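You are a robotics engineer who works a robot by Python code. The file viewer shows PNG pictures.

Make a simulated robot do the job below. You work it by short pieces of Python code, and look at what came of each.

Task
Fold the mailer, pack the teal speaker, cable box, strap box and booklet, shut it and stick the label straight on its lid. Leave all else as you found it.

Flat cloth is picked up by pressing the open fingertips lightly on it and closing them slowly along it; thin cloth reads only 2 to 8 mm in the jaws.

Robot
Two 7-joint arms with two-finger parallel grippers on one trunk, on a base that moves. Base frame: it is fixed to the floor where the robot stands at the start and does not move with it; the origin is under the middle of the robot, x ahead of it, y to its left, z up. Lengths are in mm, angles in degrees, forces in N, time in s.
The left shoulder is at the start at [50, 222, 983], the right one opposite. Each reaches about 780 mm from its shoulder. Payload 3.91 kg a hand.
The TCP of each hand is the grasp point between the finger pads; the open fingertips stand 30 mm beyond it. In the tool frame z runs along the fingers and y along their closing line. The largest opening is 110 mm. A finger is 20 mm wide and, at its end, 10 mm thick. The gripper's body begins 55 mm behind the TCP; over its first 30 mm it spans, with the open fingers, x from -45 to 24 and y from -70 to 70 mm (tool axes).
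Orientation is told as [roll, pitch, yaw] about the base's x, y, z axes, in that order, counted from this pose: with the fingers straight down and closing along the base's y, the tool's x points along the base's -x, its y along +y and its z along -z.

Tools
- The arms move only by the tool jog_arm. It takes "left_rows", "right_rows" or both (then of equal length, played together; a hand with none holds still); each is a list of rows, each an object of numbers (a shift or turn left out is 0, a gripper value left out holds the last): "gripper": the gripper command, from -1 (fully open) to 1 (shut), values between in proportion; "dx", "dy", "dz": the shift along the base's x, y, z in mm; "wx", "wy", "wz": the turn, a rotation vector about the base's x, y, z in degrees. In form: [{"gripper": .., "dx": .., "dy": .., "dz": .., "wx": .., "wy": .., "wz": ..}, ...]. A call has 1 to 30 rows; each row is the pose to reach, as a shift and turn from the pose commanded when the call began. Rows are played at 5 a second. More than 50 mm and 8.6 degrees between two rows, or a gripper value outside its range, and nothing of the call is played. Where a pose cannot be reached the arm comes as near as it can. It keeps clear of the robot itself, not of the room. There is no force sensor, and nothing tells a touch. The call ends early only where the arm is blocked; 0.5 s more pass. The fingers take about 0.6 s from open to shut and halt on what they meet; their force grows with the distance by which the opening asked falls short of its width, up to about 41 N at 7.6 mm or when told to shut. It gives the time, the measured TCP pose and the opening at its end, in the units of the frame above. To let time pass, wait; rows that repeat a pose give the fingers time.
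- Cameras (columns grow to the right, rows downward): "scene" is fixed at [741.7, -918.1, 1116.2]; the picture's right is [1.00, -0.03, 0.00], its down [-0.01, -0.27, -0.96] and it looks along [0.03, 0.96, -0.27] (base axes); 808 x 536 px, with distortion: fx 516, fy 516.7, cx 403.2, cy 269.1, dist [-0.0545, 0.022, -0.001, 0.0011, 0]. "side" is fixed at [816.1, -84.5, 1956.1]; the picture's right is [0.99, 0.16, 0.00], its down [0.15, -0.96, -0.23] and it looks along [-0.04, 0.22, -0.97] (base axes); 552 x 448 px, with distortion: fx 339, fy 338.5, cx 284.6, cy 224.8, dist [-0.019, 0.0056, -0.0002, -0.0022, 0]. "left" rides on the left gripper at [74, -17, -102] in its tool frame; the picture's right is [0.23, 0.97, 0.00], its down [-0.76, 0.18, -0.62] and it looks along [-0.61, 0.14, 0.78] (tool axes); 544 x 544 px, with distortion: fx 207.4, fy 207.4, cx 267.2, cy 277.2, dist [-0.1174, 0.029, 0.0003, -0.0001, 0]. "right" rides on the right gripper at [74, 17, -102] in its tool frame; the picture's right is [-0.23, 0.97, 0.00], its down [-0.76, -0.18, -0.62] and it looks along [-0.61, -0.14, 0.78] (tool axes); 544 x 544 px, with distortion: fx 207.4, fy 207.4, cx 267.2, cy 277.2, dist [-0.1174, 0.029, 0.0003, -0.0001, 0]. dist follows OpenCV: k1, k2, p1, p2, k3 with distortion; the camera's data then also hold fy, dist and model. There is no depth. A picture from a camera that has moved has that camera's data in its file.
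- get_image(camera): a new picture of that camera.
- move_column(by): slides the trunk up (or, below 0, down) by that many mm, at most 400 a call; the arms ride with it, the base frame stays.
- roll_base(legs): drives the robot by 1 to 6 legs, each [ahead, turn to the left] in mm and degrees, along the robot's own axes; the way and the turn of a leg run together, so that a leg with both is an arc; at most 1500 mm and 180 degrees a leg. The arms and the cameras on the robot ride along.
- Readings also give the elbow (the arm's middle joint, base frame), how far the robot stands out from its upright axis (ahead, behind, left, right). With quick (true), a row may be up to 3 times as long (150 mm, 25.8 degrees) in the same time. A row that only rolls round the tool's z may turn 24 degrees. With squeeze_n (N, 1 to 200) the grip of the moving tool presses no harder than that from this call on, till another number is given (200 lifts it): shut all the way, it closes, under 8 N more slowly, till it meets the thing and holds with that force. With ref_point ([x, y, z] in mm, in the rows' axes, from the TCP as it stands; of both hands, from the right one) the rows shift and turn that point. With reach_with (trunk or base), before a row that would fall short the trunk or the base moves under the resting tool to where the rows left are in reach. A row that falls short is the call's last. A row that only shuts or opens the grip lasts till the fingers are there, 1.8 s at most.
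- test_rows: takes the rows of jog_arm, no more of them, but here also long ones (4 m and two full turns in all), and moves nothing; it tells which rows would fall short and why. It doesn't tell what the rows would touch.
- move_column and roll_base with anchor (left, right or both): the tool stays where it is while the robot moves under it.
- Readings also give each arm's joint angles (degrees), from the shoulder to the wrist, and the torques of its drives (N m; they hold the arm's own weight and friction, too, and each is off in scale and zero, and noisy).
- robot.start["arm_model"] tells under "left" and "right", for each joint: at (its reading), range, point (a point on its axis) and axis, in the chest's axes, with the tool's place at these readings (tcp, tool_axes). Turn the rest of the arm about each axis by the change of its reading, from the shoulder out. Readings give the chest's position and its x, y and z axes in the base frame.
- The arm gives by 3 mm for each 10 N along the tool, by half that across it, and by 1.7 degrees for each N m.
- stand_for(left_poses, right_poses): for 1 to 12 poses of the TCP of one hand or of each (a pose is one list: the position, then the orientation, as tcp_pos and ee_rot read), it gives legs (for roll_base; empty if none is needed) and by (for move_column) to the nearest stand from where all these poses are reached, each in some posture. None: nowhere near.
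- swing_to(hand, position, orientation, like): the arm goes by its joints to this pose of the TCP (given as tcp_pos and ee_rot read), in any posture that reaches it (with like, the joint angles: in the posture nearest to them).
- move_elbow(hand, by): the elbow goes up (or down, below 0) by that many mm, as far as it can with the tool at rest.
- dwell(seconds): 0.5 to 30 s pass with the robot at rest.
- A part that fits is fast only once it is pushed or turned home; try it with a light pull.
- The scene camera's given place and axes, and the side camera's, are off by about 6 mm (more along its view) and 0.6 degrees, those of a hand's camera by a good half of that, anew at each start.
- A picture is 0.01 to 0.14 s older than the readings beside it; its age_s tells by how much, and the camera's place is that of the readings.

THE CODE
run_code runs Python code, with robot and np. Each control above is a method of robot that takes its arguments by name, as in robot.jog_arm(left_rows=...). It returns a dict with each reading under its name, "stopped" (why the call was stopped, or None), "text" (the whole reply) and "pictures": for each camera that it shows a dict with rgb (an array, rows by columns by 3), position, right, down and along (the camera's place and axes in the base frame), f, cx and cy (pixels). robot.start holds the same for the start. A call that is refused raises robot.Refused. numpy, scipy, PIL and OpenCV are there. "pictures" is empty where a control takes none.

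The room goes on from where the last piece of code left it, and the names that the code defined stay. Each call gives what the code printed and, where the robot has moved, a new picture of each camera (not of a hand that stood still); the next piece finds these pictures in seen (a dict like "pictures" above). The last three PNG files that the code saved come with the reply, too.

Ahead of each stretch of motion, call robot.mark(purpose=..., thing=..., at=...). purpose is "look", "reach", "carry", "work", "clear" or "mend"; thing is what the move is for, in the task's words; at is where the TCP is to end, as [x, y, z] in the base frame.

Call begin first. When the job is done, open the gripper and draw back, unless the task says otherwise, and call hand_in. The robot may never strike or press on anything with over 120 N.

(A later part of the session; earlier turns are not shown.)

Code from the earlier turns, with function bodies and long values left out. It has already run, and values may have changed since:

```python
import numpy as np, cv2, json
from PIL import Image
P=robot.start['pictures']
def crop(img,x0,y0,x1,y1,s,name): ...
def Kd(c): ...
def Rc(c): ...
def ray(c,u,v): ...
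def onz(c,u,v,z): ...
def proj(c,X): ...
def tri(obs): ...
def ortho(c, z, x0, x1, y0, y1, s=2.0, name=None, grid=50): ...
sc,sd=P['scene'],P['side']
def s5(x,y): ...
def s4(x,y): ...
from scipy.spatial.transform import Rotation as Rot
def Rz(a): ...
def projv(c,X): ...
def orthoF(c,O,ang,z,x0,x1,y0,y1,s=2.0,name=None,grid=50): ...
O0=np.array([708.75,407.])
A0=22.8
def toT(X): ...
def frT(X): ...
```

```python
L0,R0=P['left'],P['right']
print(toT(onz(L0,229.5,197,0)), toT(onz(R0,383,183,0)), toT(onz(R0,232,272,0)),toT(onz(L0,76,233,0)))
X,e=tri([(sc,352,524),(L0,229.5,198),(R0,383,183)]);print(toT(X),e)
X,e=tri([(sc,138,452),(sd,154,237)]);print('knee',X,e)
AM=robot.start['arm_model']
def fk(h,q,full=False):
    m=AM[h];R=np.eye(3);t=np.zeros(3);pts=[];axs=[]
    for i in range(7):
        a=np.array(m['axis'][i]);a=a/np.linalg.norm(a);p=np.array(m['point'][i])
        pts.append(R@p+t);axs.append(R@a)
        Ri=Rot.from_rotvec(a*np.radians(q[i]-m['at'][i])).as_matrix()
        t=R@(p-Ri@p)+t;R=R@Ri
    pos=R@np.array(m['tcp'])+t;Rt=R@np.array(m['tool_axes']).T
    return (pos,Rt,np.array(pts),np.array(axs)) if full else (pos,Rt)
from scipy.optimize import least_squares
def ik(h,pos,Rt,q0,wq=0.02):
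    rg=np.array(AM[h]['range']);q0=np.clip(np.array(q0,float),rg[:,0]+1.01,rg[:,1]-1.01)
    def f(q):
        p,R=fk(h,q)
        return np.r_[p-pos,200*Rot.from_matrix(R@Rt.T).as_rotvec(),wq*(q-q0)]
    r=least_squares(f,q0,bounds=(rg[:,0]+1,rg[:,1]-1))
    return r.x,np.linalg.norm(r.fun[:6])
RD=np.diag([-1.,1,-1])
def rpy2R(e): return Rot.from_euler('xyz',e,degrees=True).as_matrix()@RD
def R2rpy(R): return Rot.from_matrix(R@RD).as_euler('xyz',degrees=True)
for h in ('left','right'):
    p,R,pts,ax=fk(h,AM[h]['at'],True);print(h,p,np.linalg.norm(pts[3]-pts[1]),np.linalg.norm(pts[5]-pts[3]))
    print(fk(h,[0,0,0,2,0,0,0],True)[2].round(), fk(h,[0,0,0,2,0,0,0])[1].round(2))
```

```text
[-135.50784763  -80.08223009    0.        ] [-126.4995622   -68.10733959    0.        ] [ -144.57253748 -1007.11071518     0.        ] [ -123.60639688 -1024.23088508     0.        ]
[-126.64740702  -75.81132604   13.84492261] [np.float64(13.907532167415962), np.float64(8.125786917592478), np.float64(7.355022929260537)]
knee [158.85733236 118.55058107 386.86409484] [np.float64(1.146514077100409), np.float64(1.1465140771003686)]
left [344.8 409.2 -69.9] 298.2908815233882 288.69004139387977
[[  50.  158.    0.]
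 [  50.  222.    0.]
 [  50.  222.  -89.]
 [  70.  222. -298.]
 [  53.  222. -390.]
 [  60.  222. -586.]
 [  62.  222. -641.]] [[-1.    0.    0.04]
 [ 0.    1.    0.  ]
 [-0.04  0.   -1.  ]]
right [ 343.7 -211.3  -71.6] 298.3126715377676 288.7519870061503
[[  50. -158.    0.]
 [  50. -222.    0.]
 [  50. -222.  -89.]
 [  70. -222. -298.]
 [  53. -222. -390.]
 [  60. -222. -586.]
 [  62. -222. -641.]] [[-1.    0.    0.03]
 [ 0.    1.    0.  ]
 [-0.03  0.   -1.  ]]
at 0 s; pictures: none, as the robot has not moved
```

```python
def Rax(ax,a): 
    ax=np.array(ax,float); return Rot.from_rotvec(ax/np.linalg.norm(ax)*np.radians(a)).as_matrix()
def Rx(a): return Rax([1,0,0],a)
def Ry(a): return Rax([0,1,0],a)
def ikm(h,pos,Rt,n=12,seed=0):
    rs=np.random.RandomState(seed);rg=np.array(AM[h]['range']);best=None
    for i in range(n):
        q0=np.array(AM[h]['at']) if i==0 else rs.uniform(rg[:,0]*.7,rg[:,1]*.8)
        q,e=ik(h,pos,Rt,q0,0.005)
        mg=np.min(np.minimum(q-rg[:,0],rg[:,1]-q))
        s=(e>1)*e*100-mg
        if best is None or s<best[0]: best=(s,q,e,mg)
    return best[1:]
ZT=765
tests=[('left',(-116,40,30),Rz(-90)@RD),('left',(-50,40,70),Ry(-30)@Rz(-90)@RD),('right',(130,0,30),RD),('left',(125,160,30),RD),('left',(125,160,30),Rz(180)@RD),('left',(0,250,30),RD),('left',(200,265,40),Ry(-20)@RD),('left',(85,180,70),Rx(-55)@Rz(-90)@RD)]
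for ur,col in [(-400,60),(-400,130),(-400,200)]:
    print(ur,col)
    for h,p,R in tests:
        q,e,mg=ikm(h,np.array(p)+[-ur,10,ZT-983-col],R,4)
        print('  ',h,p,q.round(),round(e,1),round(mg))
def simlegs(legs,x,y,th):
    for d,t in legs:
        n=50
        for i in range(n):
            th+=t/n/2; x+=d/n*np.cos(np.radians(th)); y+=d/n*np.sin(np.radians(th)); th+=t/n/2
    return x,y,th
p0=toT([0.4,-0.7,0]);print(p0)
r=least_squares(lambda z:np.array(simlegs([(130,z[0]),(z[1],z[2])],p0[0],p0[1],-0.1-A0))-[-400,-10,0],[50,300,-25]);print(r.x,r.fun)
```

```text
-400 60
   left (-116, 40, 30) [  45.   23.  -61.  127. -121.  114.  171.] 23.9 1
   left (-50, 40, 70) [  2. -22. -35. 133. 144. 114.  98.] 3.5 1
   right (130, 0, 30) [  79.    1.  -81.   56. -104.   91. -127.] 0.0 24
   left (125, 160, 30) [  93.   31. -106.   78.  -84.   76. -134.] 0.0 38
   left (125, 160, 30) [  95.   30. -110.   78.  -82.   74.   46.] 0.0 37
   left (0, 250, 30) [  89.   61. -100.  113.  -95.   80. -127.] 0.0 31
   left (200, 265, 40) [  47.   13.   -8.   74.   15. -100.    4.] 0.0 15
   left (85, 180, 70) [ 75.  57. -86.  84. -42.  62.  98.] 0.0 53
-400 130
   left (-116, 40, 30) [  34.   21.  -63.  122. -137.  114.  168.] 0.0 1
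   left (-50, 40, 70) [-10. -22. -31. 128. 145.  97.  98.] 0.0 1
   right (130, 0, 30) [  72.   -1.  -84.   50. -107.   83. -129.] 0.0 22
   left (125, 160, 30) [  87.   28. -111.   73.  -86.   68. -135.] 0.0 36
   left (125, 160, 30) [  88.   27. -113.   73.  -84.   67.   45.] 0.0 34
   left (0, 250, 30) [  27.   43.  -31.  109.   51. -106.   37.] 0.0 9
   left (200, 265, 40) [ 41.  11.  -6.  69.  12. -90.   1.] 0.0 25
   left (85, 180, 70) [ 67.  53. -88.  77. -41.  59.  89.] 0.0 56
-400 200
   left (-116, 40, 30) [  31.   24.  -70.  114.   38. -101.  -14.] 0.0 14
   left (-50, 40, 70) [  85.   15. -127.  121.   36.  -76.   35.] 0.0 20
   right (130, 0, 30) [  67.   -6.  -87.   36. -109.   75. -135.] 0.0 17
   left (125, 160, 30) [  80.   23. -114.   64.  -86.   61. -138.] 0.0 33
   left (125, 160, 30) [  57.   24.  -70.   64. -119.   82.   37.] 0.0 33
   left (0, 250, 30) [ 18.  36. -27. 101.  40. -99.  29.] 0.0 16
   left (200, 265, 40) [ 46.  27. -43.  60.  40. -69.  18.] 0.0 46
   left (85, 180, 70) [ 60.  47. -88.  67. -38.  58.  79.] 0.0 57
[-810.99186802 -101.34694124    0.        ]
[ 54.72571002 301.52117932 -31.82571002] [7.38964445e-13 2.29150032e-13 1.14352972e-14]
at 0 s; pictures: none, as the robot has not moved
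```

```python
r=least_squares(lambda z:np.array(simlegs([(120,z[0]),(z[1],z[2])],p0[0],p0[1],-0.1-A0))-[-430,-5,0],[50,300,-25]);print(r.x)
robot.mark(purpose='reach',thing='mailer',at=[float(x) for x in frT([-85,404,1102])])
o=robot.move_column(by=190);print(o['text'])
o=robot.roll_base(legs=[[120,float(r.x[0])],[float(r.x[1]),float(r.x[2])]]);print(o['text'])
print(toT([*o['robot x, y, heading'][:2],0]))
```

```text
[ 57.9411857  284.06107176 -35.0411857 ]
clock: 3.0
left_tcp_pos: [344.7, 410.3, 1102.0]
left_ee_rot: [0.0, 0.0, 0.0]
left_gripper_width: 109.8
left_joint angles: [-1.5, 109.2, 11.4, 109.9, 111.4, -92.3, 22.5]
left_joint torques: [7.66, 9.64, 6.49, -2.04, 0.34, -0.06, -0.12]
left_elbow: [71.0, 501.4, 1275.5]
right_tcp_pos: [343.5, -211.2, 1099.4]
right_ee_rot: [0.0, 0.0, 0.0]
right_gripper_width: 110.1
right_joint angles: [84.4, 53.1, -57.6, 122.5, -77.1, 115.2, -108.7]
right_joint torques: [7.01, 0.12, 3.7, -0.39, 0.13, 0.14, -0.04]
right_elbow: [242.4, -449.2, 1165.1]
trunk travel left (down, up): [-415.0, 67.0]
robot x, y, heading: [0.4, -0.7, -0.1]
stands out: [390.0, 293.0, 570.0, 519.0]
chest position: [-0.4, -0.1, 1173.0]
chest axes: [[1.0, 0.0, 0.0], [0.0, 1.0, 0.0], [0.0, 0.0, 1.0]]
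clock: 11.8
left_tcp_pos: [445.4, 749.8, 1101.8]
left_ee_rot: [0.0, 0.0, 24.9]
left_gripper_width: 109.8
left_joint angles: [-1.4, 109.3, 11.5, 109.8, 111.5, -92.4, 22.5]
left_joint torques: [7.02, 9.18, 6.09, -1.76, 0.27, 0.02, -0.09]
left_elbow: [158.5, 721.3, 1274.7]
right_tcp_pos: [704.7, 185.8, 1101.8]
right_ee_rot: [0.0, -0.1, 24.8]
right_gripper_width: 110.1
right_joint angles: [84.4, 53.0, -57.5, 122.4, -77.1, 115.3, -108.7]
right_joint torques: [6.76, 0.9, 3.65, -0.21, 0.04, 0.03, -0.05]
right_elbow: [715.7, -73.3, 1162.4]
trunk travel left (down, up): [-414.0, 68.0]
robot x, y, heading: [306.6, 238.2, 25.1]
stands out: [390.0, 293.0, 570.0, 519.0]
chest position: [303.5, 232.8, 1171.9]
chest axes: [[0.9079, 0.4193, 0.0], [-0.4193, 0.9079, 0.0], [0.0, 0.0, 1.0]]
stopped in leg 2: the robot was blocked (the scanner: something stands in the base's way); the commanded pose is now the measured one
[-4.36139897e+02  2.28893104e-01  0.00000000e+00]
at 12 s; pictures: scene, right, left, side
```

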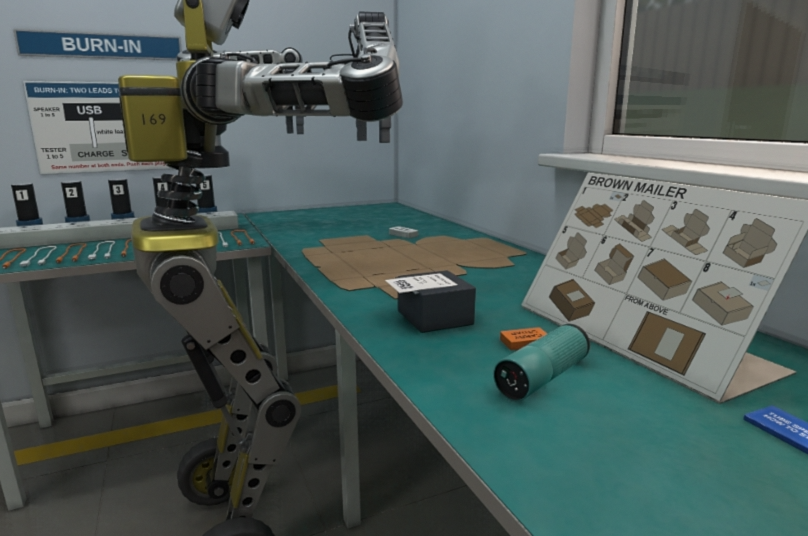

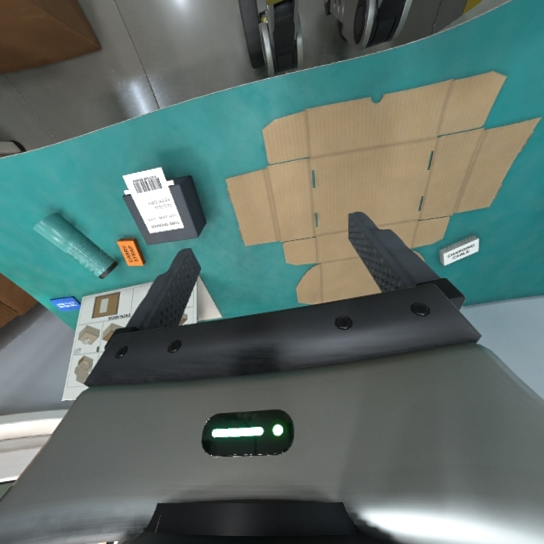

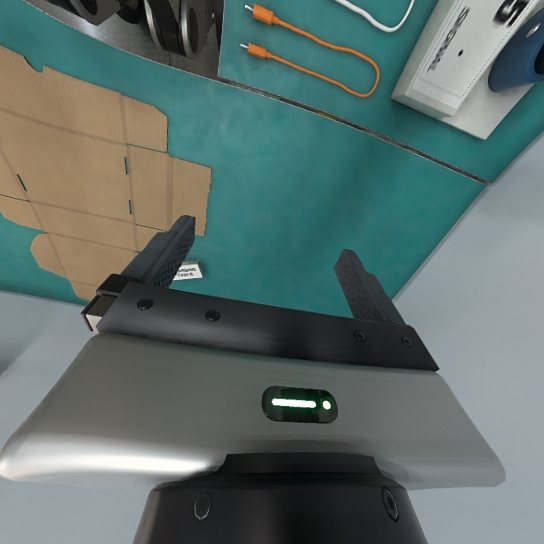

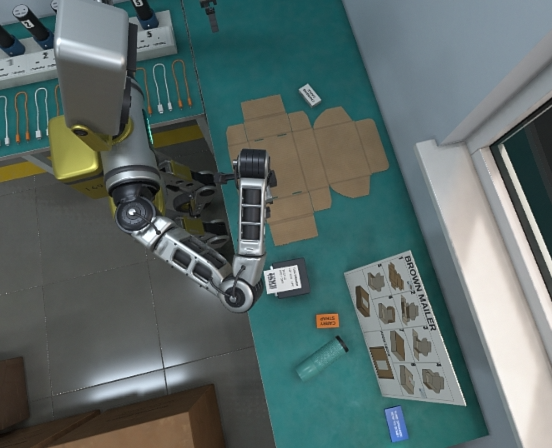

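```python
V1=dict(seen); st1=o
orthoF(V1['right'],O0,A0,767,-230,430,-330,330,1.8,'o1.png')
orthoF(V1['left'],O0,A0,767,-230,430,-330,330,1.8,'o2.png')
crop(V1['right']['rgb'],215,55,544,320,4,'a.png')
print({k:v for k,v in V1['right'].items() if k!='rgb'})
```

```text
{'position': array([ 631. ,  169.3, 1203.9]), 'right': array([-0.203 ,  0.9791,  0.0013]), 'down': array([0.7671, 0.1582, 0.6218]), 'along': array([ 0.6086,  0.1273, -0.7832]), 'f': 207.4, 'cx': 267.2, 'cy': 277.2, 'fy': 207.4, 'dist': array([-1.174e-01,  2.900e-02,  3.000e-04, -1.000e-04,  0.000e+00]), 'model': 'radial', 'age_s': 0.041}
at 12 s; pictures: o1.png, o2.png, a.png
```

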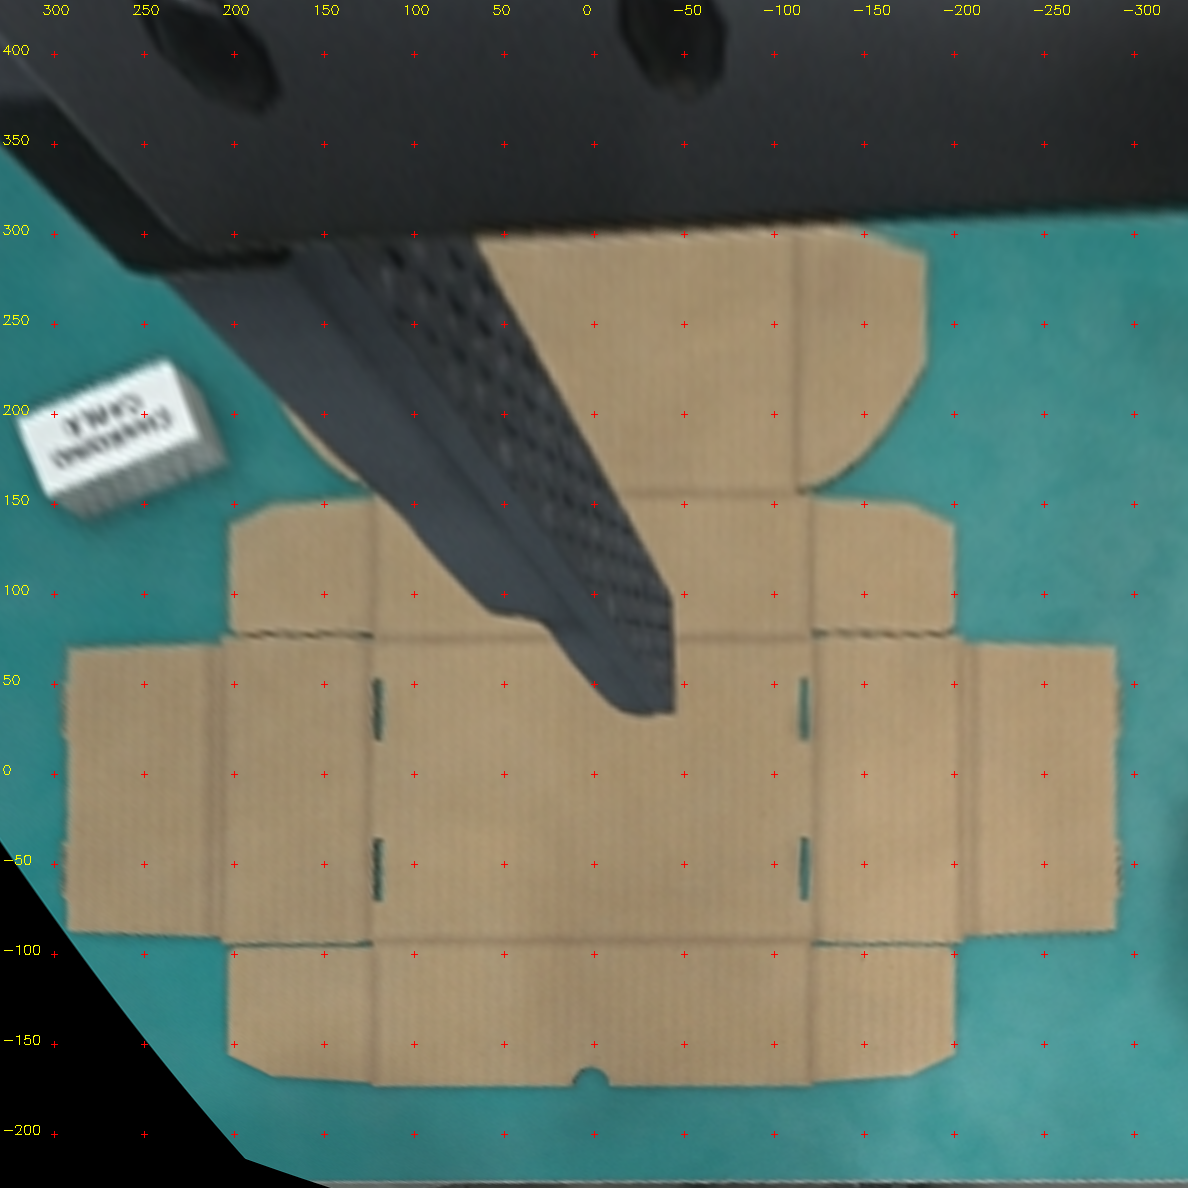

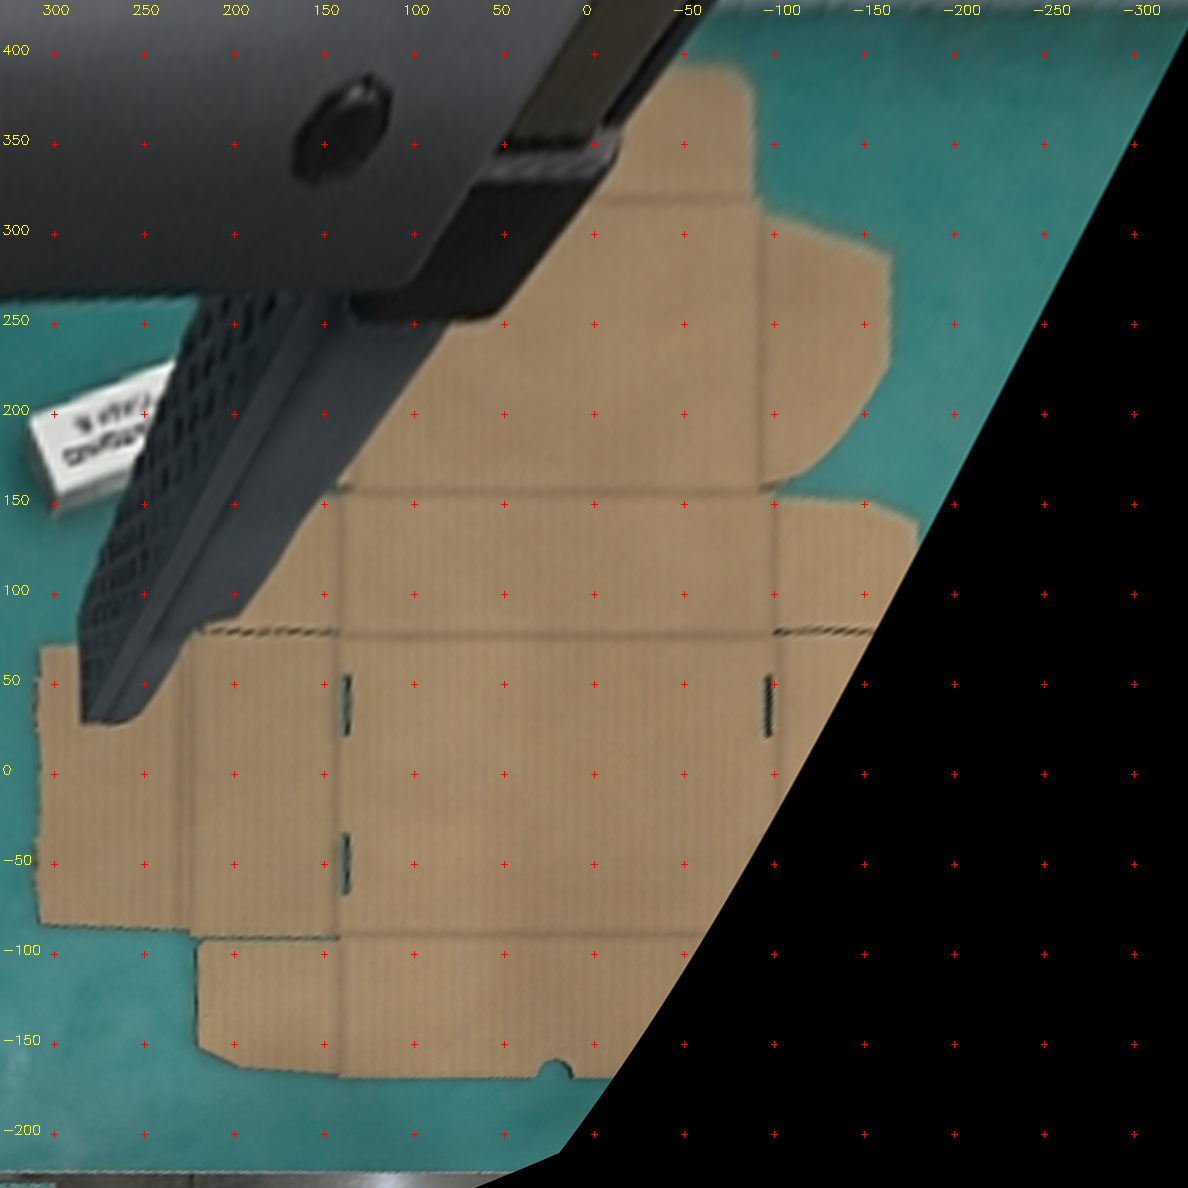

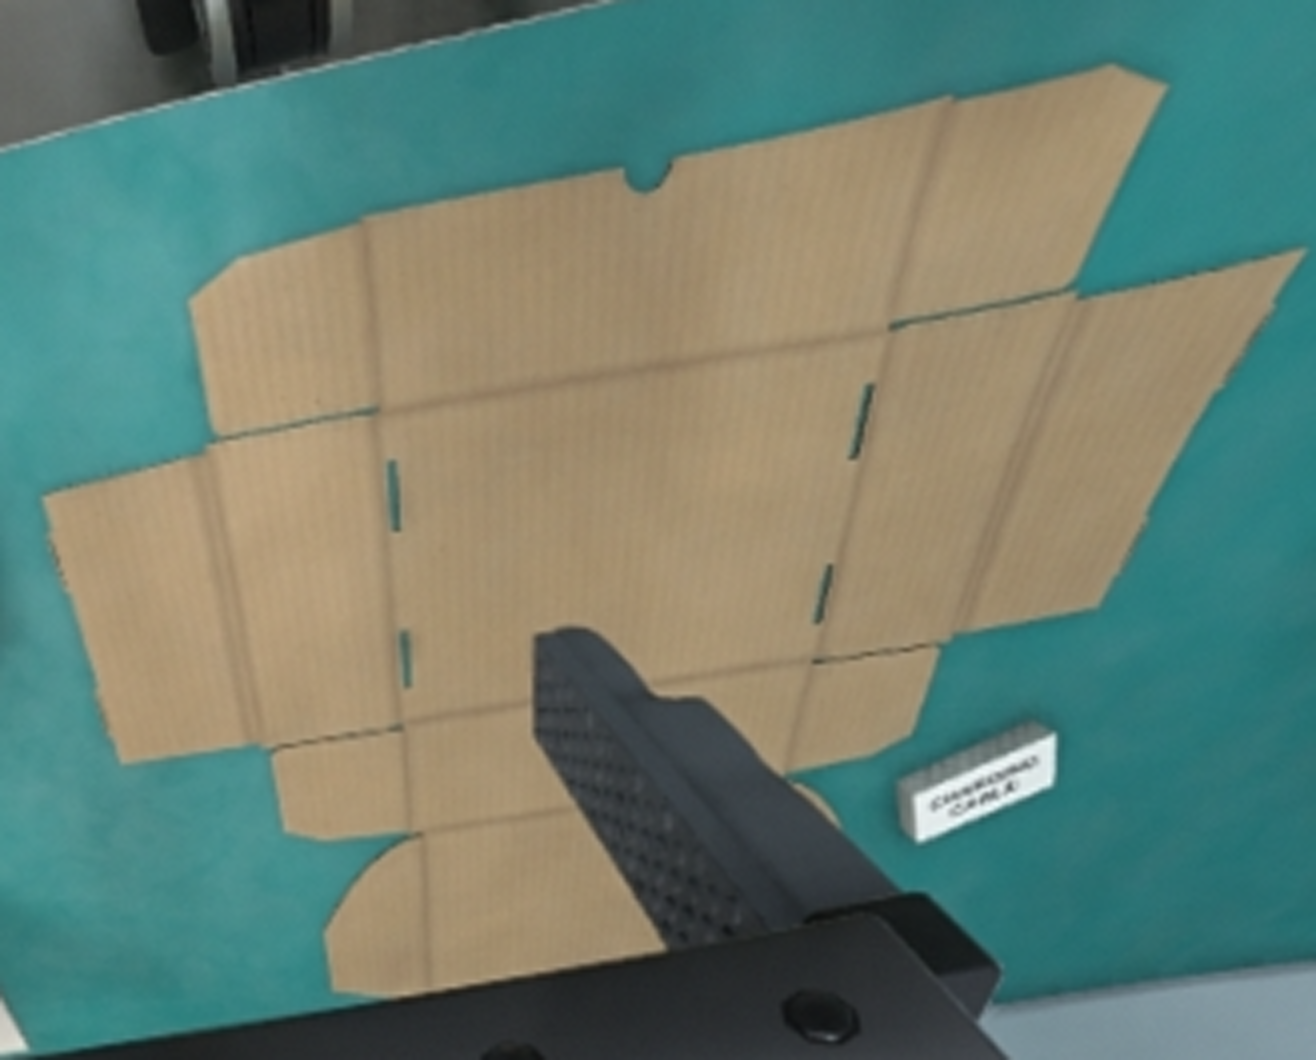

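```python
from scipy.ndimage import map_coordinates
# blank model (mm), floor centre origin
G0=dict(D=86.,Hf=82.,We=124.,Le=82.,Wo=127.,Wi=298.,Di0=82.,Di1=80.,e1=166.,e2=162.,ve=182.,e3=150.,ut=413.,Wt=113.,Wd=191.,ud0=243.,ud1=301.,ud2=328.,Wl=117.)
def outline(g):
    S=[]
    for s in (1,-1):
        F=g['D']+g['Hf'];E=g['We']+g['Le']
        S+=[((-F,s*15),(-F,s*(g['We']-3)),(-1,0)),
            ((-g['e3']+4,s*E),(-g['D']-8,s*E),(0,s)),((g['e3']-4,s*E),(g['D']+8,s*E),(0,s)),
            ((-g['Di0'],s*220),(-g['Di1'],s*(g['Wi']-4)),(-1,0)),((g['Di0'],s*220),(g['Di1'],s*(g['Wi']-4)),(1,0)),
            ((-22,s*g['Wi']),(22,s*g['Wi']),(0,s)),
            ((-g['e1'],s*128),(-g['e2'],s*175),(-1,0)),((g['e1']*.5+g['e2']*.5,s*151.5),(g['e2'],s*175),(1,0)),
            ((g['ut'],0),(g['ut'],s*85),(1,0)),((343,s*g['Wt']),(385,s*g['Wt']),(0,s)),
            ((250,s*g['Wd']),(295,s*g['Wd']),(0,s)),((g['ud2'],s*125),(g['ud1'],s*185),(1,s*.35))]
    pts=[];ns=[]
    for a,b,n in S:
        a=np.array(a,float);b=np.array(b,float);t=(b-a)/np.linalg.norm(b-a);nn=np.array([t[1],-t[0]]);nn*=np.sign(nn@np.array(n))
        for k in np.linspace(0,1,8): pts.append(a+(b-a)*k);ns.append(nn)
    return np.array(pts),np.array(ns)
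CAL={k:np.zeros(6) for k in ('left','right','scene','side')}
def cc(c,name,d=None,dw=None):
    d=CAL[name] if d is None else d
    R=Rc(c);R2=Rot.from_rotvec(np.radians(d[3:])).as_matrix()@R
    o=dict(c);o['position']=np.array(c['position'])+R.T@d[:3]
    if dw is not None:
        o['position']=o['position']+dw[:3];R2=R2@Rot.from_rotvec(np.radians(dw[3:])).as_matrix()
    o['right'],o['down'],o['along']=R2;return o
def sil(c,pose,z,th,pts,ns):
    R=Rz(pose[2]);X=np.c_[pts,np.full(len(pts),z)]@R.T+[pose[0],pose[1],0];N=np.c_[ns,np.zeros(len(ns))]@R.T
    face=((c['position']-X)*N).sum(1)>0
    X[:,2]+=np.where(face,0,th)
    T=np.c_[-N[:,1],N[:,0],N[:,2]]
    p=np.stack(projv(c,X),1);pn=np.stack(projv(c,X+N),1)-p;pt=np.stack(projv(c,X+T),1)-p
    n=np.c_[pt[:,1],-pt[:,0]];n/=np.linalg.norm(n,axis=1)[:,None]+1e-9;n*=np.sign((n*pn).sum(1))[:,None]
    return p,n
def findedges(c,p,n,rng):
    im=c['rgb'].astype(float);s=im.sum(2)+30;b=im[...,0]-im[...,1];H,W=b.shape
    out=np.full(p.shape,np.nan);ts=np.arange(-rng-3,rng+3.01,.25)
    for i in range(len(p)):
        if not(8<p[i,0]<W-8 and 8<p[i,1]<H-8): continue
        q=p[i]+ts[:,None]*n[i];v=map_coordinates(b,[q[:,1],q[:,0]],order=1)
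        for j in np.argsort(abs(ts)):
            if j<12 or j>len(ts)-14: continue
            hi=v[j-12:j-7].mean();lo=v[j+9:j+14].mean();m=(hi+lo)/2
            if hi>10 and lo<-35 and v[j]>=m>v[j+1]:
                out[i]=q[j]+n[i]*.25*(v[j]-m)/(v[j]-v[j+1]);break
    return out
views=[('side',sd),('scene',sc),('left',V1['left']),('right',V1['right'])]
BP=np.array([*frT([-4,6,0])[:2],22.8]);ZT=756.;TH=2.0;G=dict(G0);DW={}
def fitall(rngs=(6,3,2)):
    global BP,ZT,G
    keys=list(G0);names=list(CAL);nv=len(views)
    for rng in rngs:
        pts,ns=outline(G);obs=[]
        for i,(nm,c) in enumerate(views):
            c2=cc(c,nm,None,DW.get(i));p,n=sil(c2,BP,ZT,TH,pts,ns);obs.append(findedges(c2,p,n,rng))
        x0=np.r_[BP,ZT,[G[k] for k in keys],np.concatenate([CAL[k] for k in names]),np.concatenate([DW.get(i,np.zeros(6)) for i in range(nv)])]
        def f(x):
            g=dict(zip(keys,x[4:4+len(keys)]));cal=x[4+len(keys):4+len(keys)+24].reshape(4,6);dw=x[28+len(keys):].reshape(nv,6)
            pts,ns=outline(g);r=[]
            for i,(nm,c) in enumerate(views):
                c2=cc(c,nm,cal[names.index(nm)],dw[i]);p,n=sil(c2,x[:3],x[3],TH,pts,ns);ok=~np.isnan(obs[i][:,0])
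                e=((obs[i]-p)*n).sum(1)[ok]/.5;r.append(np.sign(e)*np.sqrt(2*(np.sqrt(1+e*e)-1)))
                r.append(dw[i]/(np.r_[[.6]*3,[.05]*3] if nm in('left','right') else 1e-3))
            for j,k in enumerate(names): r.append(cal[j]/(np.r_[[2.5]*3,[.3]*3] if k in('left','right') else np.r_[4,4,8,[.5]*3]))
            r.append((x[4:4+len(keys)]-[G0[k] for k in keys])/8)
            for fn in EXTRA: r.append(fn(x,cal))
            return np.concatenate(r)
        s=least_squares(f,x0);x=s.x
        BP=x[:3];ZT=x[3];G=dict(zip(keys,x[4:4+len(keys)]))
        for j,k in enumerate(names): CAL[k]=x[4+len(keys)+6*j:10+len(keys)+6*j]
        for i in range(nv): DW[i]=x[28+len(keys)+6*i:34+len(keys)+6*i]
    sig=np.sqrt(np.diag(np.linalg.inv(s.jac.T@s.jac)))
    print('n',[int((~np.isnan(o[:,0])).sum()) for o in obs],'rms',np.sqrt(np.mean(s.fun**2)))
    print('BP',BP.round(2),'ZT',round(ZT,2),'sig',sig[:4].round(2));print({k:round(v,1) for k,v in G.items()});print({k:v.round(2) for k,v in CAL.items()})
EXTRA=[]
fitall()
```

```text
n [178, 121, 77, 138] rms 0.22112541243417247
BP [706.22 413.62  22.9 ] ZT 751.07 sig [1.96 1.91 0.14 2.4 ]
{'D': np.float64(86.6), 'Hf': np.float64(82.6), 'We': np.float64(124.6), 'Le': np.float64(82.6), 'Wo': np.float64(127.0), 'Wi': np.float64(298.7), 'Di0': np.float64(83.9), 'Di1': np.float64(81.0), 'e1': np.float64(167.1), 'e2': np.float64(163.8), 've': np.float64(182.0), 'e3': np.float64(150.0), 'ut': np.float64(414.6), 'Wt': np.float64(113.0), 'Wd': np.float64(191.1), 'ud0': np.float64(243.0), 'ud1': np.float64(307.5), 'ud2': np.float64(329.0), 'Wl': np.float64(117.0)}
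{'left': array([ 0.01,  1.32, -3.13, -0.1 , -0.15,  0.07]), 'right': array([ 0.97,  0.  ,  4.35,  0.21, -0.06,  0.  ]), 'scene': array([-4.21, -1.34, -0.61,  0.64,  0.26,  0.13]), 'side': array([-0.65,  2.89,  1.38, -0.08,  0.  ,  0.2 ])}
at 12 s; pictures: none, as the robot has not moved
```

```python
def tcpR(o,h): return np.array(o[h+'_tcp_pos'],float),rpy2R(o[h+'_ee_rot'])
def overlay(c,segs,box,s,name,col=(255,0,0)):
    x0,y0,x1,y1=box
    im=cv2.resize(np.ascontiguousarray(c['rgb'][y0:y1,x0:x1]),None,fx=s,fy=s,interpolation=cv2.INTER_CUBIC)
    for sg in segs:
        sg=np.array(sg,float);pts=np.concatenate([np.linspace(sg[i],sg[i+1],8) for i in range(len(sg)-1)])
        u,v=projv(c,pts);ok=u>-9.5
        q=np.c_[(u-x0+.5)*s-.5,(v-y0+.5)*s-.5]
        for i in range(len(q)-1):
            if ok[i] and ok[i+1] and abs(q[i:i+2]).max()<1e4: cv2.line(im,tuple(np.round(q[i]*8).astype(int)),tuple(np.round(q[i+1]*8).astype(int)),col,1,cv2.LINE_AA,3)
    if name: Image.fromarray(im).save(name)
    return im
for h in ('left','right'):
    p,R=tcpR(st1,h);w=st1[h+'_gripper_width']/2
    segs=[np.array([[10,s*w,-30],[10,s*w,30],[-10,s*w,30],[-10,s*w,-30]])@R.T+p for s in(1,-1)]+[np.array([[10,s*w,30],[10,s*(w+10),30],[10,s*(w+10),0]])@R.T+p for s in(1,-1)]
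    overlay(cc(V1[h],h),segs,(110,190,450,340),4,h+'.png')
```

```text
at 12 s; pictures: left.png, right.png
```

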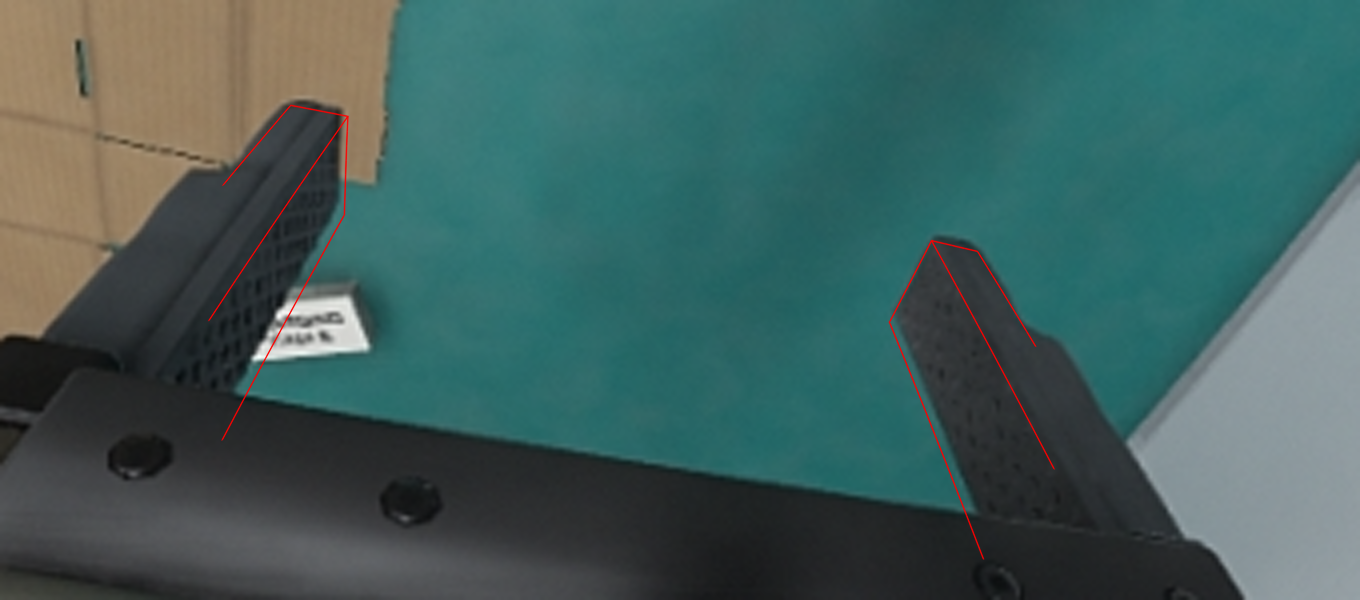

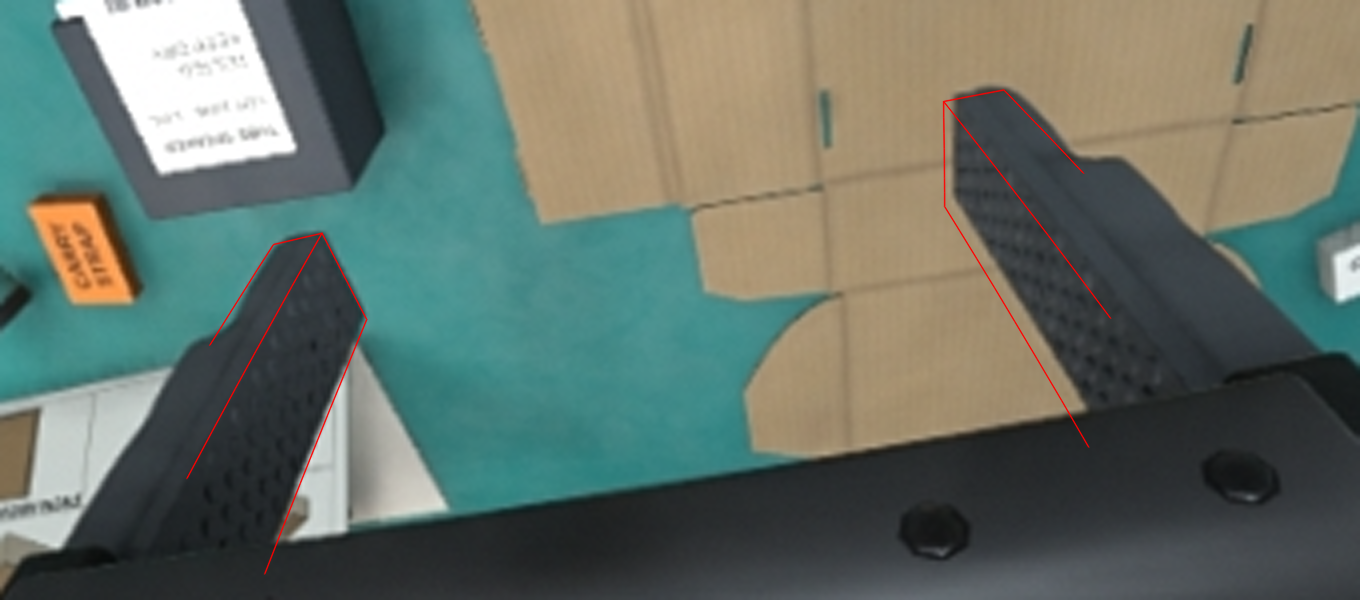

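```python
FT={'left':[((10,-1),(341,109)),((-10,-1),(339,196)),((10,1),(932,238)),((-10,1),(897,318))],'right':[((10,1),(954,98)),((-10,1),(954,196)),((10,-1),(322,233)),((-10,-1),(365,316))]}
def fingerres(x,cal):
    r=[]
    for j,h in enumerate(('left','right')):
        p,R=tcpR(st1,h);c=cc(V1[h],h,cal[j])
        X=np.array([[a[0]*.95,a[1]*55.3,30] for a,b in FT[h]])@R.T+p
        q=np.array([[110+(b[0]+.5)/4-.5,190+(b[1]+.5)/4-.5] for a,b in FT[h]])
        r.append((np.stack(projv(c,X),1)-q).ravel()/1.0)
    return np.concatenate(r)
EXTRA=[fingerres];fitall((2,));print(fingerres(None,[CAL['left'],CAL['right']]).round(1))
from scipy.spatial.transform import Slerp
from scipy.ndimage import gaussian_filter1d
# box frame B: origin floor centre on the table
def B2W(p): return Rz(BP[2])@np.array(p,float)+[BP[0],BP[1],ZT]
def W2B(X): return Rz(-BP[2])@(np.array(X,float)-[BP[0],BP[1],ZT])
def PB(p,R,w=None): return (B2W(p),Rz(BP[2])@R,w)
def TIP(p,R,w=None,off=(0,0,30)): return PB(np.array(p,float)-R@np.array(off,float),R,w)
CMD={h:[*tcpR(st1,h),110.] for h in('left','right')}
LAST=st1
def ang(Ra,Rb): return np.degrees(Rot.from_matrix(Ra@Rb.T).magnitude())
def plan(h,wps,v=30,om=6.5,n=None,smooth=0.0,ease=True,start=None):
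    P_=[tuple(CMD[h] if start is None else start)]
    for p,R,w in wps: P_.append((np.array(p,float),R,P_[-1][2] if w is None else w))
    d=[max(np.linalg.norm(P_[i+1][0]-P_[i][0])/v,ang(P_[i+1][1],P_[i][1])/om,abs(P_[i+1][2]-P_[i][2])/40,1e-3) for i in range(len(P_)-1)]
    s=np.r_[0,np.cumsum(d)];L=s[-1]
    if n is None: n=int(np.ceil(L+(min(2,L*.5) if ease else 0)-1e-6));n=max(n,1)
    t=np.arange(1,n+1)/n
    if ease and n>2:
        a=min(2/n,.33);t=np.where(t<a,t*t/(2*a),np.where(t>1-a,1-a-(1-t)**2/(2*a),t-a/2))/(1-a)
    ss=np.linspace(0,L,401);pos=np.stack([np.interp(ss,s,[q[0][k] for q in P_]) for k in range(3)],1)
    if smooth>0:
        m=400;ext=np.r_[2*pos[0]-pos[m:0:-1],pos,2*pos[-1]-pos[-2:-m-2:-1]];pos=gaussian_filter1d(ext,smooth/L*400,axis=0)[m:m+401]
    sl=Slerp(s,Rot.from_matrix([q[1] for q in P_]));tt=np.clip(t*L,0,L)
    return [(np.array([np.interp(x,ss,pos[:,k]) for k in range(3)]),sl(x).as_matrix(),float(np.interp(x,s,[q[2] for q in P_]))) for x in tt]
def torows(h,tr,base=None):
    p0,R0,_=CMD[h] if base is None else base;rows=[]
    for p,R,w in tr:
        rv=Rot.from_matrix(R@R0.T).as_rotvec(degrees=True);d=p-p0
        rows.append(dict(dx=float(d[0]),dy=float(d[1]),dz=float(d[2]),wx=float(rv[0]),wy=float(rv[1]),wz=float(rv[2]),gripper=float(np.clip(1-w/55,-1,1))))
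    return rows
def status(o=None):
    o=o or LAST
    for h in('left','right'):
        p,R=tcpR(o,h);e=Rz(-BP[2])@(p-CMD[h][0]);er=Rz(-BP[2])@Rot.from_matrix(R@CMD[h][1].T).as_rotvec(degrees=True)
        print(h[0].upper(),'B',W2B(p).round(1),'err',e.round(1),er.round(1),'w',o[h+'_gripper_width'],'q',np.round(o[h+'_joint angles']).astype(int),'T',o[h+'_joint torques'])
    if o.get('stopped'): print('STOPPED',o['stopped'])
    extra=[l for l in o['text'].split('\n') if not l.startswith(('clock','left_','right_','trunk travel','robot x','stands out','chest '))]
    if extra: print(extra)
def both(l,r,**k):
    n=max(len(plan('left',l,**k)) if l else 0,len(plan('right',r,**k)) if r else 0)
    return (plan('left',l,n=n,**k) if l else None),(plan('right',r,n=n,**k) if r else None)
def pad(tl,tr):
    if tl and tr:
        n=max(len(tl),len(tr));tl=tl+[tl[-1]]*(n-len(tl));tr=tr+[tr[-1]]*(n-len(tr))
    return tl,tr
def test(tl=None,tr=None):
    tl,tr=pad(tl,tr);k={}
    def sub(t): return t if len(t)<=30 else [t[int(round(i))] for i in np.linspace(0,len(t)-1,30)]
    if tl:k['left_rows']=torows('left',sub(tl))
    if tr:k['right_rows']=torows('right',sub(tr))
    o=robot.test_rows(**k);print('TEST',o['text']);return o
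LOG=[]
def run(tl=None,tr=None,quiet=False,**kw):
    global LAST
    tl,tr=pad(tl,tr);n=len(tl or tr);nc=int(np.ceil(n/30));cuts=np.linspace(0,n,nc+1).round().astype(int)
    for a,b in zip(cuts[:-1],cuts[1:]):
        k=dict(kw)
        if tl:k['left_rows']=torows('left',tl[a:b])
        if tr:k['right_rows']=torows('right',tr[a:b])
        o=robot.jog_arm(**k);LAST=o
        if tl:CMD['left']=list(tl[b-1])
        if tr:CMD['right']=list(tr[b-1])
        LOG.append((o,{h:list(CMD[h]) for h in CMD}))
        if o.get('stopped'):
            status(o)
            if 'commanded pose is now' in o['text']:
                for h in CMD: CMD[h][:2]=tcpR(o,h)
            raise RuntimeError('stopped: '+str(o['stopped']))
    if not quiet: status(o)
    return o
def mark(p,t,wp): robot.mark(purpose=p,thing=t,at=[float(x) for x in wp[0]])
RLf=Ry(-4)@Rz(-90)@RD
print(RLf[:,2],RLf[:,0],RLf[:,1])
tl,tr=both([TIP((-122,60,110),RLf)],[TIP((125,0,110),RD)])
test(tl,tr);print(len(tl))
```

```text
n [178, 120, 77, 138] rms 0.24914705467748752
BP [708.   413.87  22.87] ZT 749.65 sig [1.02 0.75 0.1  1.56]
{'D': np.float64(86.8), 'Hf': np.float64(82.8), 'We': np.float64(124.8), 'Le': np.float64(82.8), 'Wo': np.float64(127.0), 'Wi': np.float64(299.2), 'Di0': np.float64(84.1), 'Di1': np.float64(81.2), 'e1': np.float64(167.4), 'e2': np.float64(164.1), 've': np.float64(182.0), 'e3': np.float64(150.0), 'ut': np.float64(415.4), 'Wt': np.float64(113.1), 'Wd': np.float64(191.5), 'ud0': np.float64(243.0), 'ud1': np.float64(308.2), 'ud2': np.float64(329.8), 'Wl': np.float64(117.0)}
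{'left': array([ 0.13,  2.63, -1.44, -0.14, -0.13,  0.08]), 'right': array([ 0.15,  0.45,  5.96,  0.22, -0.07, -0.04]), 'scene': array([-3.4 , -0.06, -1.79,  0.64,  0.22,  0.12]), 'side': array([ 0.08,  3.24,  0.39, -0.06, -0.04,  0.17])}
[ 0.2 -0.1 -0.1  2.   0.7 -0.6 -0.7 -1.  -0.3 -0.1 -0.2  0.7  0.1 -0.4
  0.1 -0.3]
[ 0.06975647  0.         -0.99756405] [-2.21503715e-16  1.00000000e+00 -1.54890487e-17] [9.97564050e-01 2.22044605e-16 6.97564737e-02]
TEST left hand would fall short: row 14, 15, 16, 17 (row 14: joint 1, 2 at its end (1 is at the shoulder); short by 21.0 mm and 5.0 degrees; another posture of the arm reaches the last pose; with reach_with the robot looks for a place from which the rows are in reach)
17
at 12 s; pictures: scene, side
```

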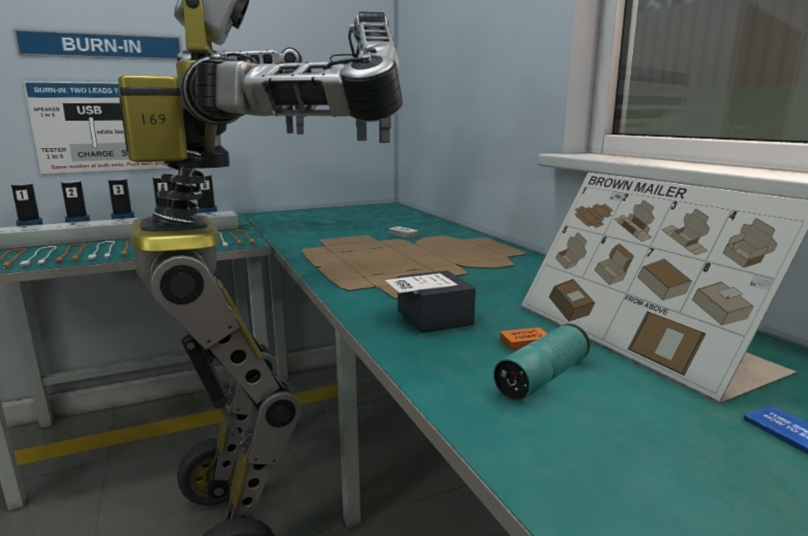

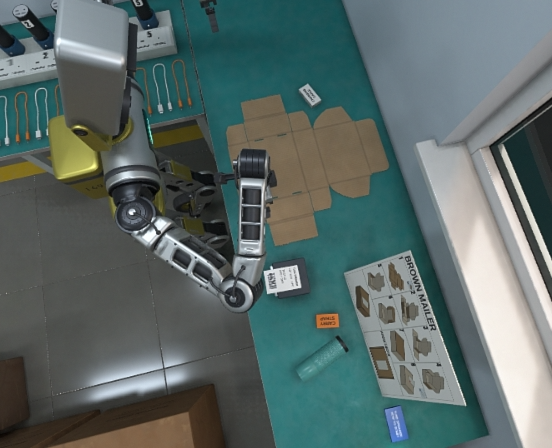

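```python
def chest(o=None):
    o=o or LAST; return np.array(o['chest position'],float),np.array(o['chest axes'],float).T
def ikW(h,wp,q0,wq=0.02,o=None):
    cp,cR=chest(o);return ik(h,cR.T@(wp[0]-cp),cR.T@wp[1],q0,wq)
def elbowB(h,q):
    cp,cR=chest();return W2B(cR@fk(h,q,True)[2][3]+cp)
print('chest B',W2B(chest()[0]))
WL=TIP((-122,60,120),RLf);WR=TIP((110,-10,120),RD)
for h,wp in(('left',WL),('right',WR)):
    for q0 in ([40,30,-60,100,50,-100,0],[55,35,-80,100,60,-90,30],[70,35,-100,100,70,-90,30]):
        q,e=ikW(h,wp,q0);print(h,q.round(),round(e,2),elbowB(h,q).round())
        cp,cR=chest();qs=np.array(LAST[h+'_joint angles']);a=tcpR(LAST,h)[0];d=(wp[0]-a)/np.linalg.norm(wp[0]-a)
        X=np.array([cR@fk(h,qs+(q-qs)*t)[0]+cp for t in np.linspace(0,1,9)])
        print('   dev',np.linalg.norm(np.cross(X-a,d),axis=1).round(),[W2B(x).round().tolist() for x in X[2:7:2]])
```

```text
chest B [-443.07023998   -9.64027564  422.25132768]
left [  48.   24.  -66.  123.   54. -111.   -9.] 0.0 [-191.  327.  242.]
   dev [  2.  54.  94. 117. 121. 109.  82.  44.   0.] [[-134.0, 406.0, 243.0], [-128.0, 319.0, 159.0], [-117.0, 190.0, 131.0]]
left [ 66.  29. -84. 123.  65. -96.  -0.] 0.0 [-156.  347.  314.]
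   dev [  2.  49.  84. 101.  99.  82.  56.  27.   0.] [[-126.0, 397.0, 248.0], [-113.0, 296.0, 172.0], [-107.0, 165.0, 148.0]]
left [ 78.  29. -96. 123.  71. -86.   4.] 0.0 [-140.  348.  364.]
   dev [ 2. 47. 79. 91. 84. 64. 39. 15.  0.] [[-120.0, 390.0, 249.0], [-101.0, 276.0, 179.0], [-101.0, 141.0, 159.0]]
right [ 65.  -3. -52.  50.  45. -99.  42.] 0.02 [-114. -190.  307.]
   dev [  1. 112. 226. 315. 362. 352. 274. 142.   0.] [[-59.0, -3.0, 464.0], [132.0, 19.0, 569.0], [276.0, -26.0, 371.0]]
right [ 72.   1. -71.  50.  64. -92.  47.] 0.02 [-100. -208.  338.]
   dev [  1. 108. 214. 297. 338. 322. 243. 123.   0.] [[-72.0, -6.0, 449.0], [120.0, 42.0, 532.0], [259.0, 6.0, 342.0]]
right [ 79.   3. -85.  50.  79. -86.  49.] 0.02 [ -93. -213.  365.]
   dev [  1. 106. 208. 286. 321. 299. 220. 108.   0.] [[-82.0, -7.0, 439.0], [108.0, 59.0, 507.0], [244.0, 27.0, 320.0]]
at 12 s; pictures: none, as the robot has not moved
```

```python
def swing(h,wp,like):
    global LAST
    o=robot.swing_to(hand=h,position=[float(x) for x in wp[0]],orientation=[float(x) for x in R2rpy(wp[1])],like=[float(x) for x in like])
    LAST=o;CMD[h][0]=np.array(wp[0]);CMD[h][1]=wp[1];status(o);return o
mark('reach','mailer',WR)
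run(None,plan('right',[WR],v=35))
mark('reach','mailer front wall',WL)
swing('left',WL,[62,28,-80,123,62,-99,-2])
```

```text
L B [-111.4  411.7  352.2] err [0.  0.1 0. ] [0. 0. 0.] w 109.8 q [ -2 110  12 109 112 -93  22] T [7.27, 8.81, 6.06, -1.97, 0.28, 0.01, -0.12]
R B [108.1 -11.3 150.5] err [-1.9 -1.3  0.5] [-0.   0.2  0. ] w 110.1 q [  81    3  -89   51  -97   85 -130] T [10.89, 0.05, 3.27, 1.77, -0.03, -0.05, -0.02]
["right joints allow a turn about the tool's z of: [300.0, -40.0]"]
L B [-123.9   59.1  150.8] err [ 0.2 -0.9  0.8] [ 0.1  0.1 -0.3] w 109.8 q [  62   28  -78  123   63 -101   -2] T [11.13, 0.4, 5.82, 1.81, 0.29, 0.05, -0.15]
R B [107.9 -11.3 151. ] err [-2.1 -1.3  1. ] [ 0.   0.1 -0.2] w 110.1 q [  81    4  -89   51  -97   85 -130] T [10.88, -0.4, 3.4, 1.38, 0.04, 0.02, -0.06]
at 18 s; pictures: scene, right, left, side
```

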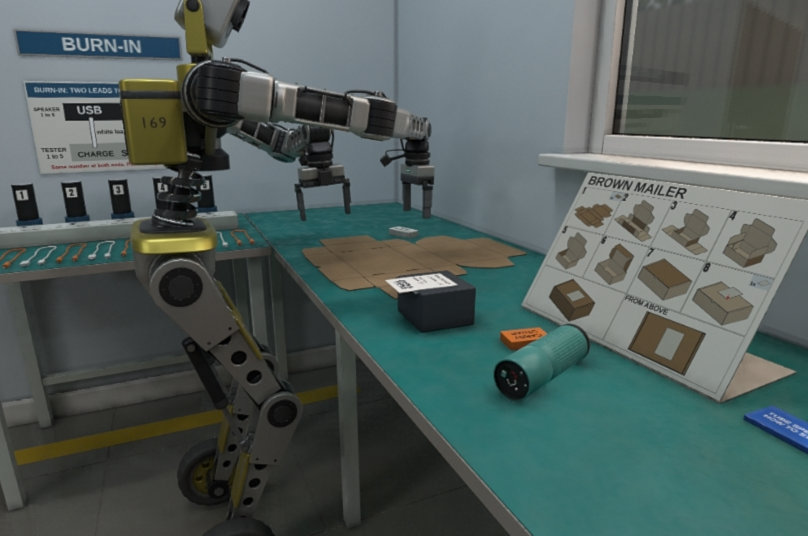

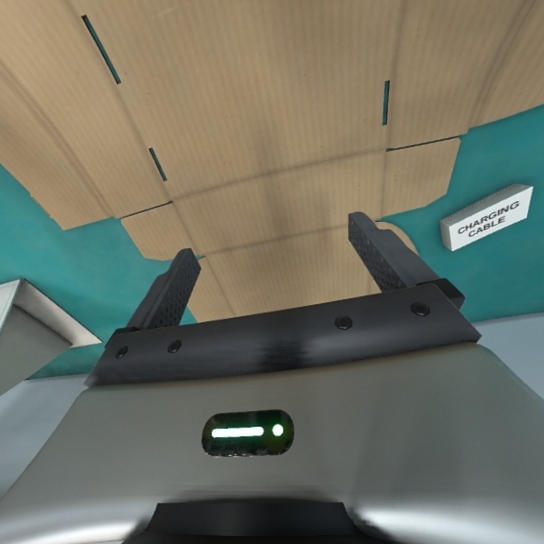

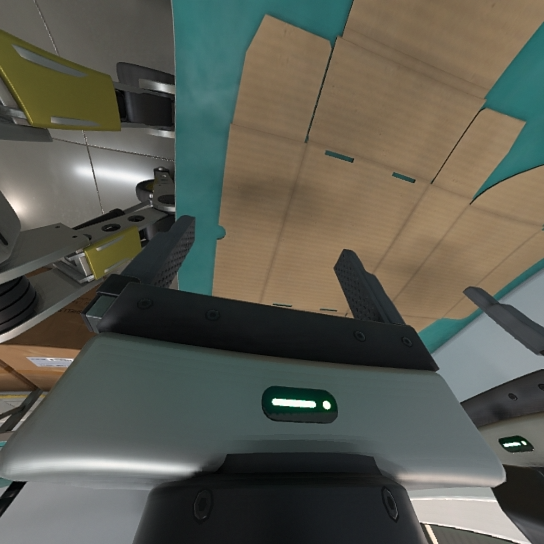

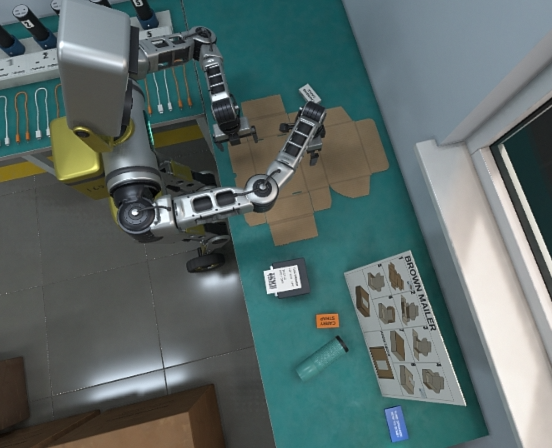

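```python
V2=dict(seen)
views+= [('left',V2['left']),('right',V2['right'])]
fitall((4,2))
def orthoB(c,nm,z,x0,x1,y0,y1,s,name,grid=20): return orthoF(cc(c,nm),BP[:2],BP[2],ZT+z,x0,x1,y0,y1,s,name,grid)
orthoB(V2['left'],'left',2,-190,190,0,310,3.2,'o1.png')
orthoB(V2['right'],'right',2,-100,260,-230,230,2.8,'o2.png')
crop(V2['left']['rgb'],200,0,440,260,5,'a.png')
```

```text
n [178, 120, 77, 137, 75, 48] rms 0.2671357222134228
BP [709.33 414.42  22.94] ZT 748.44 sig [0.54 0.47 0.08 0.85]
{'D': np.float64(86.9), 'Hf': np.float64(82.9), 'We': np.float64(124.8), 'Le': np.float64(82.8), 'Wo': np.float64(127.0), 'Wi': np.float64(299.4), 'Di0': np.float64(84.1), 'Di1': np.float64(81.4), 'e1': np.float64(167.7), 'e2': np.float64(164.3), 've': np.float64(182.0), 'e3': np.float64(150.1), 'ut': np.float64(415.9), 'Wt': np.float64(113.2), 'Wd': np.float64(191.6), 'ud0': np.float64(243.0), 'ud1': np.float64(308.9), 'ud2': np.float64(330.4), 'Wl': np.float64(117.0)}
{'left': array([-0.64,  2.51, -2.19, -0.06, -0.29,  0.09]), 'right': array([ 0.23,  0.24,  6.78,  0.3 , -0.04,  0.03]), 'scene': array([-1.7 ,  0.34, -3.01,  0.66,  0.23,  0.14]), 'side': array([ 0.57,  2.4 , -0.06, -0.02, -0.09,  0.24])}
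at 18 s; pictures: o1.png, o2.png, a.png
```

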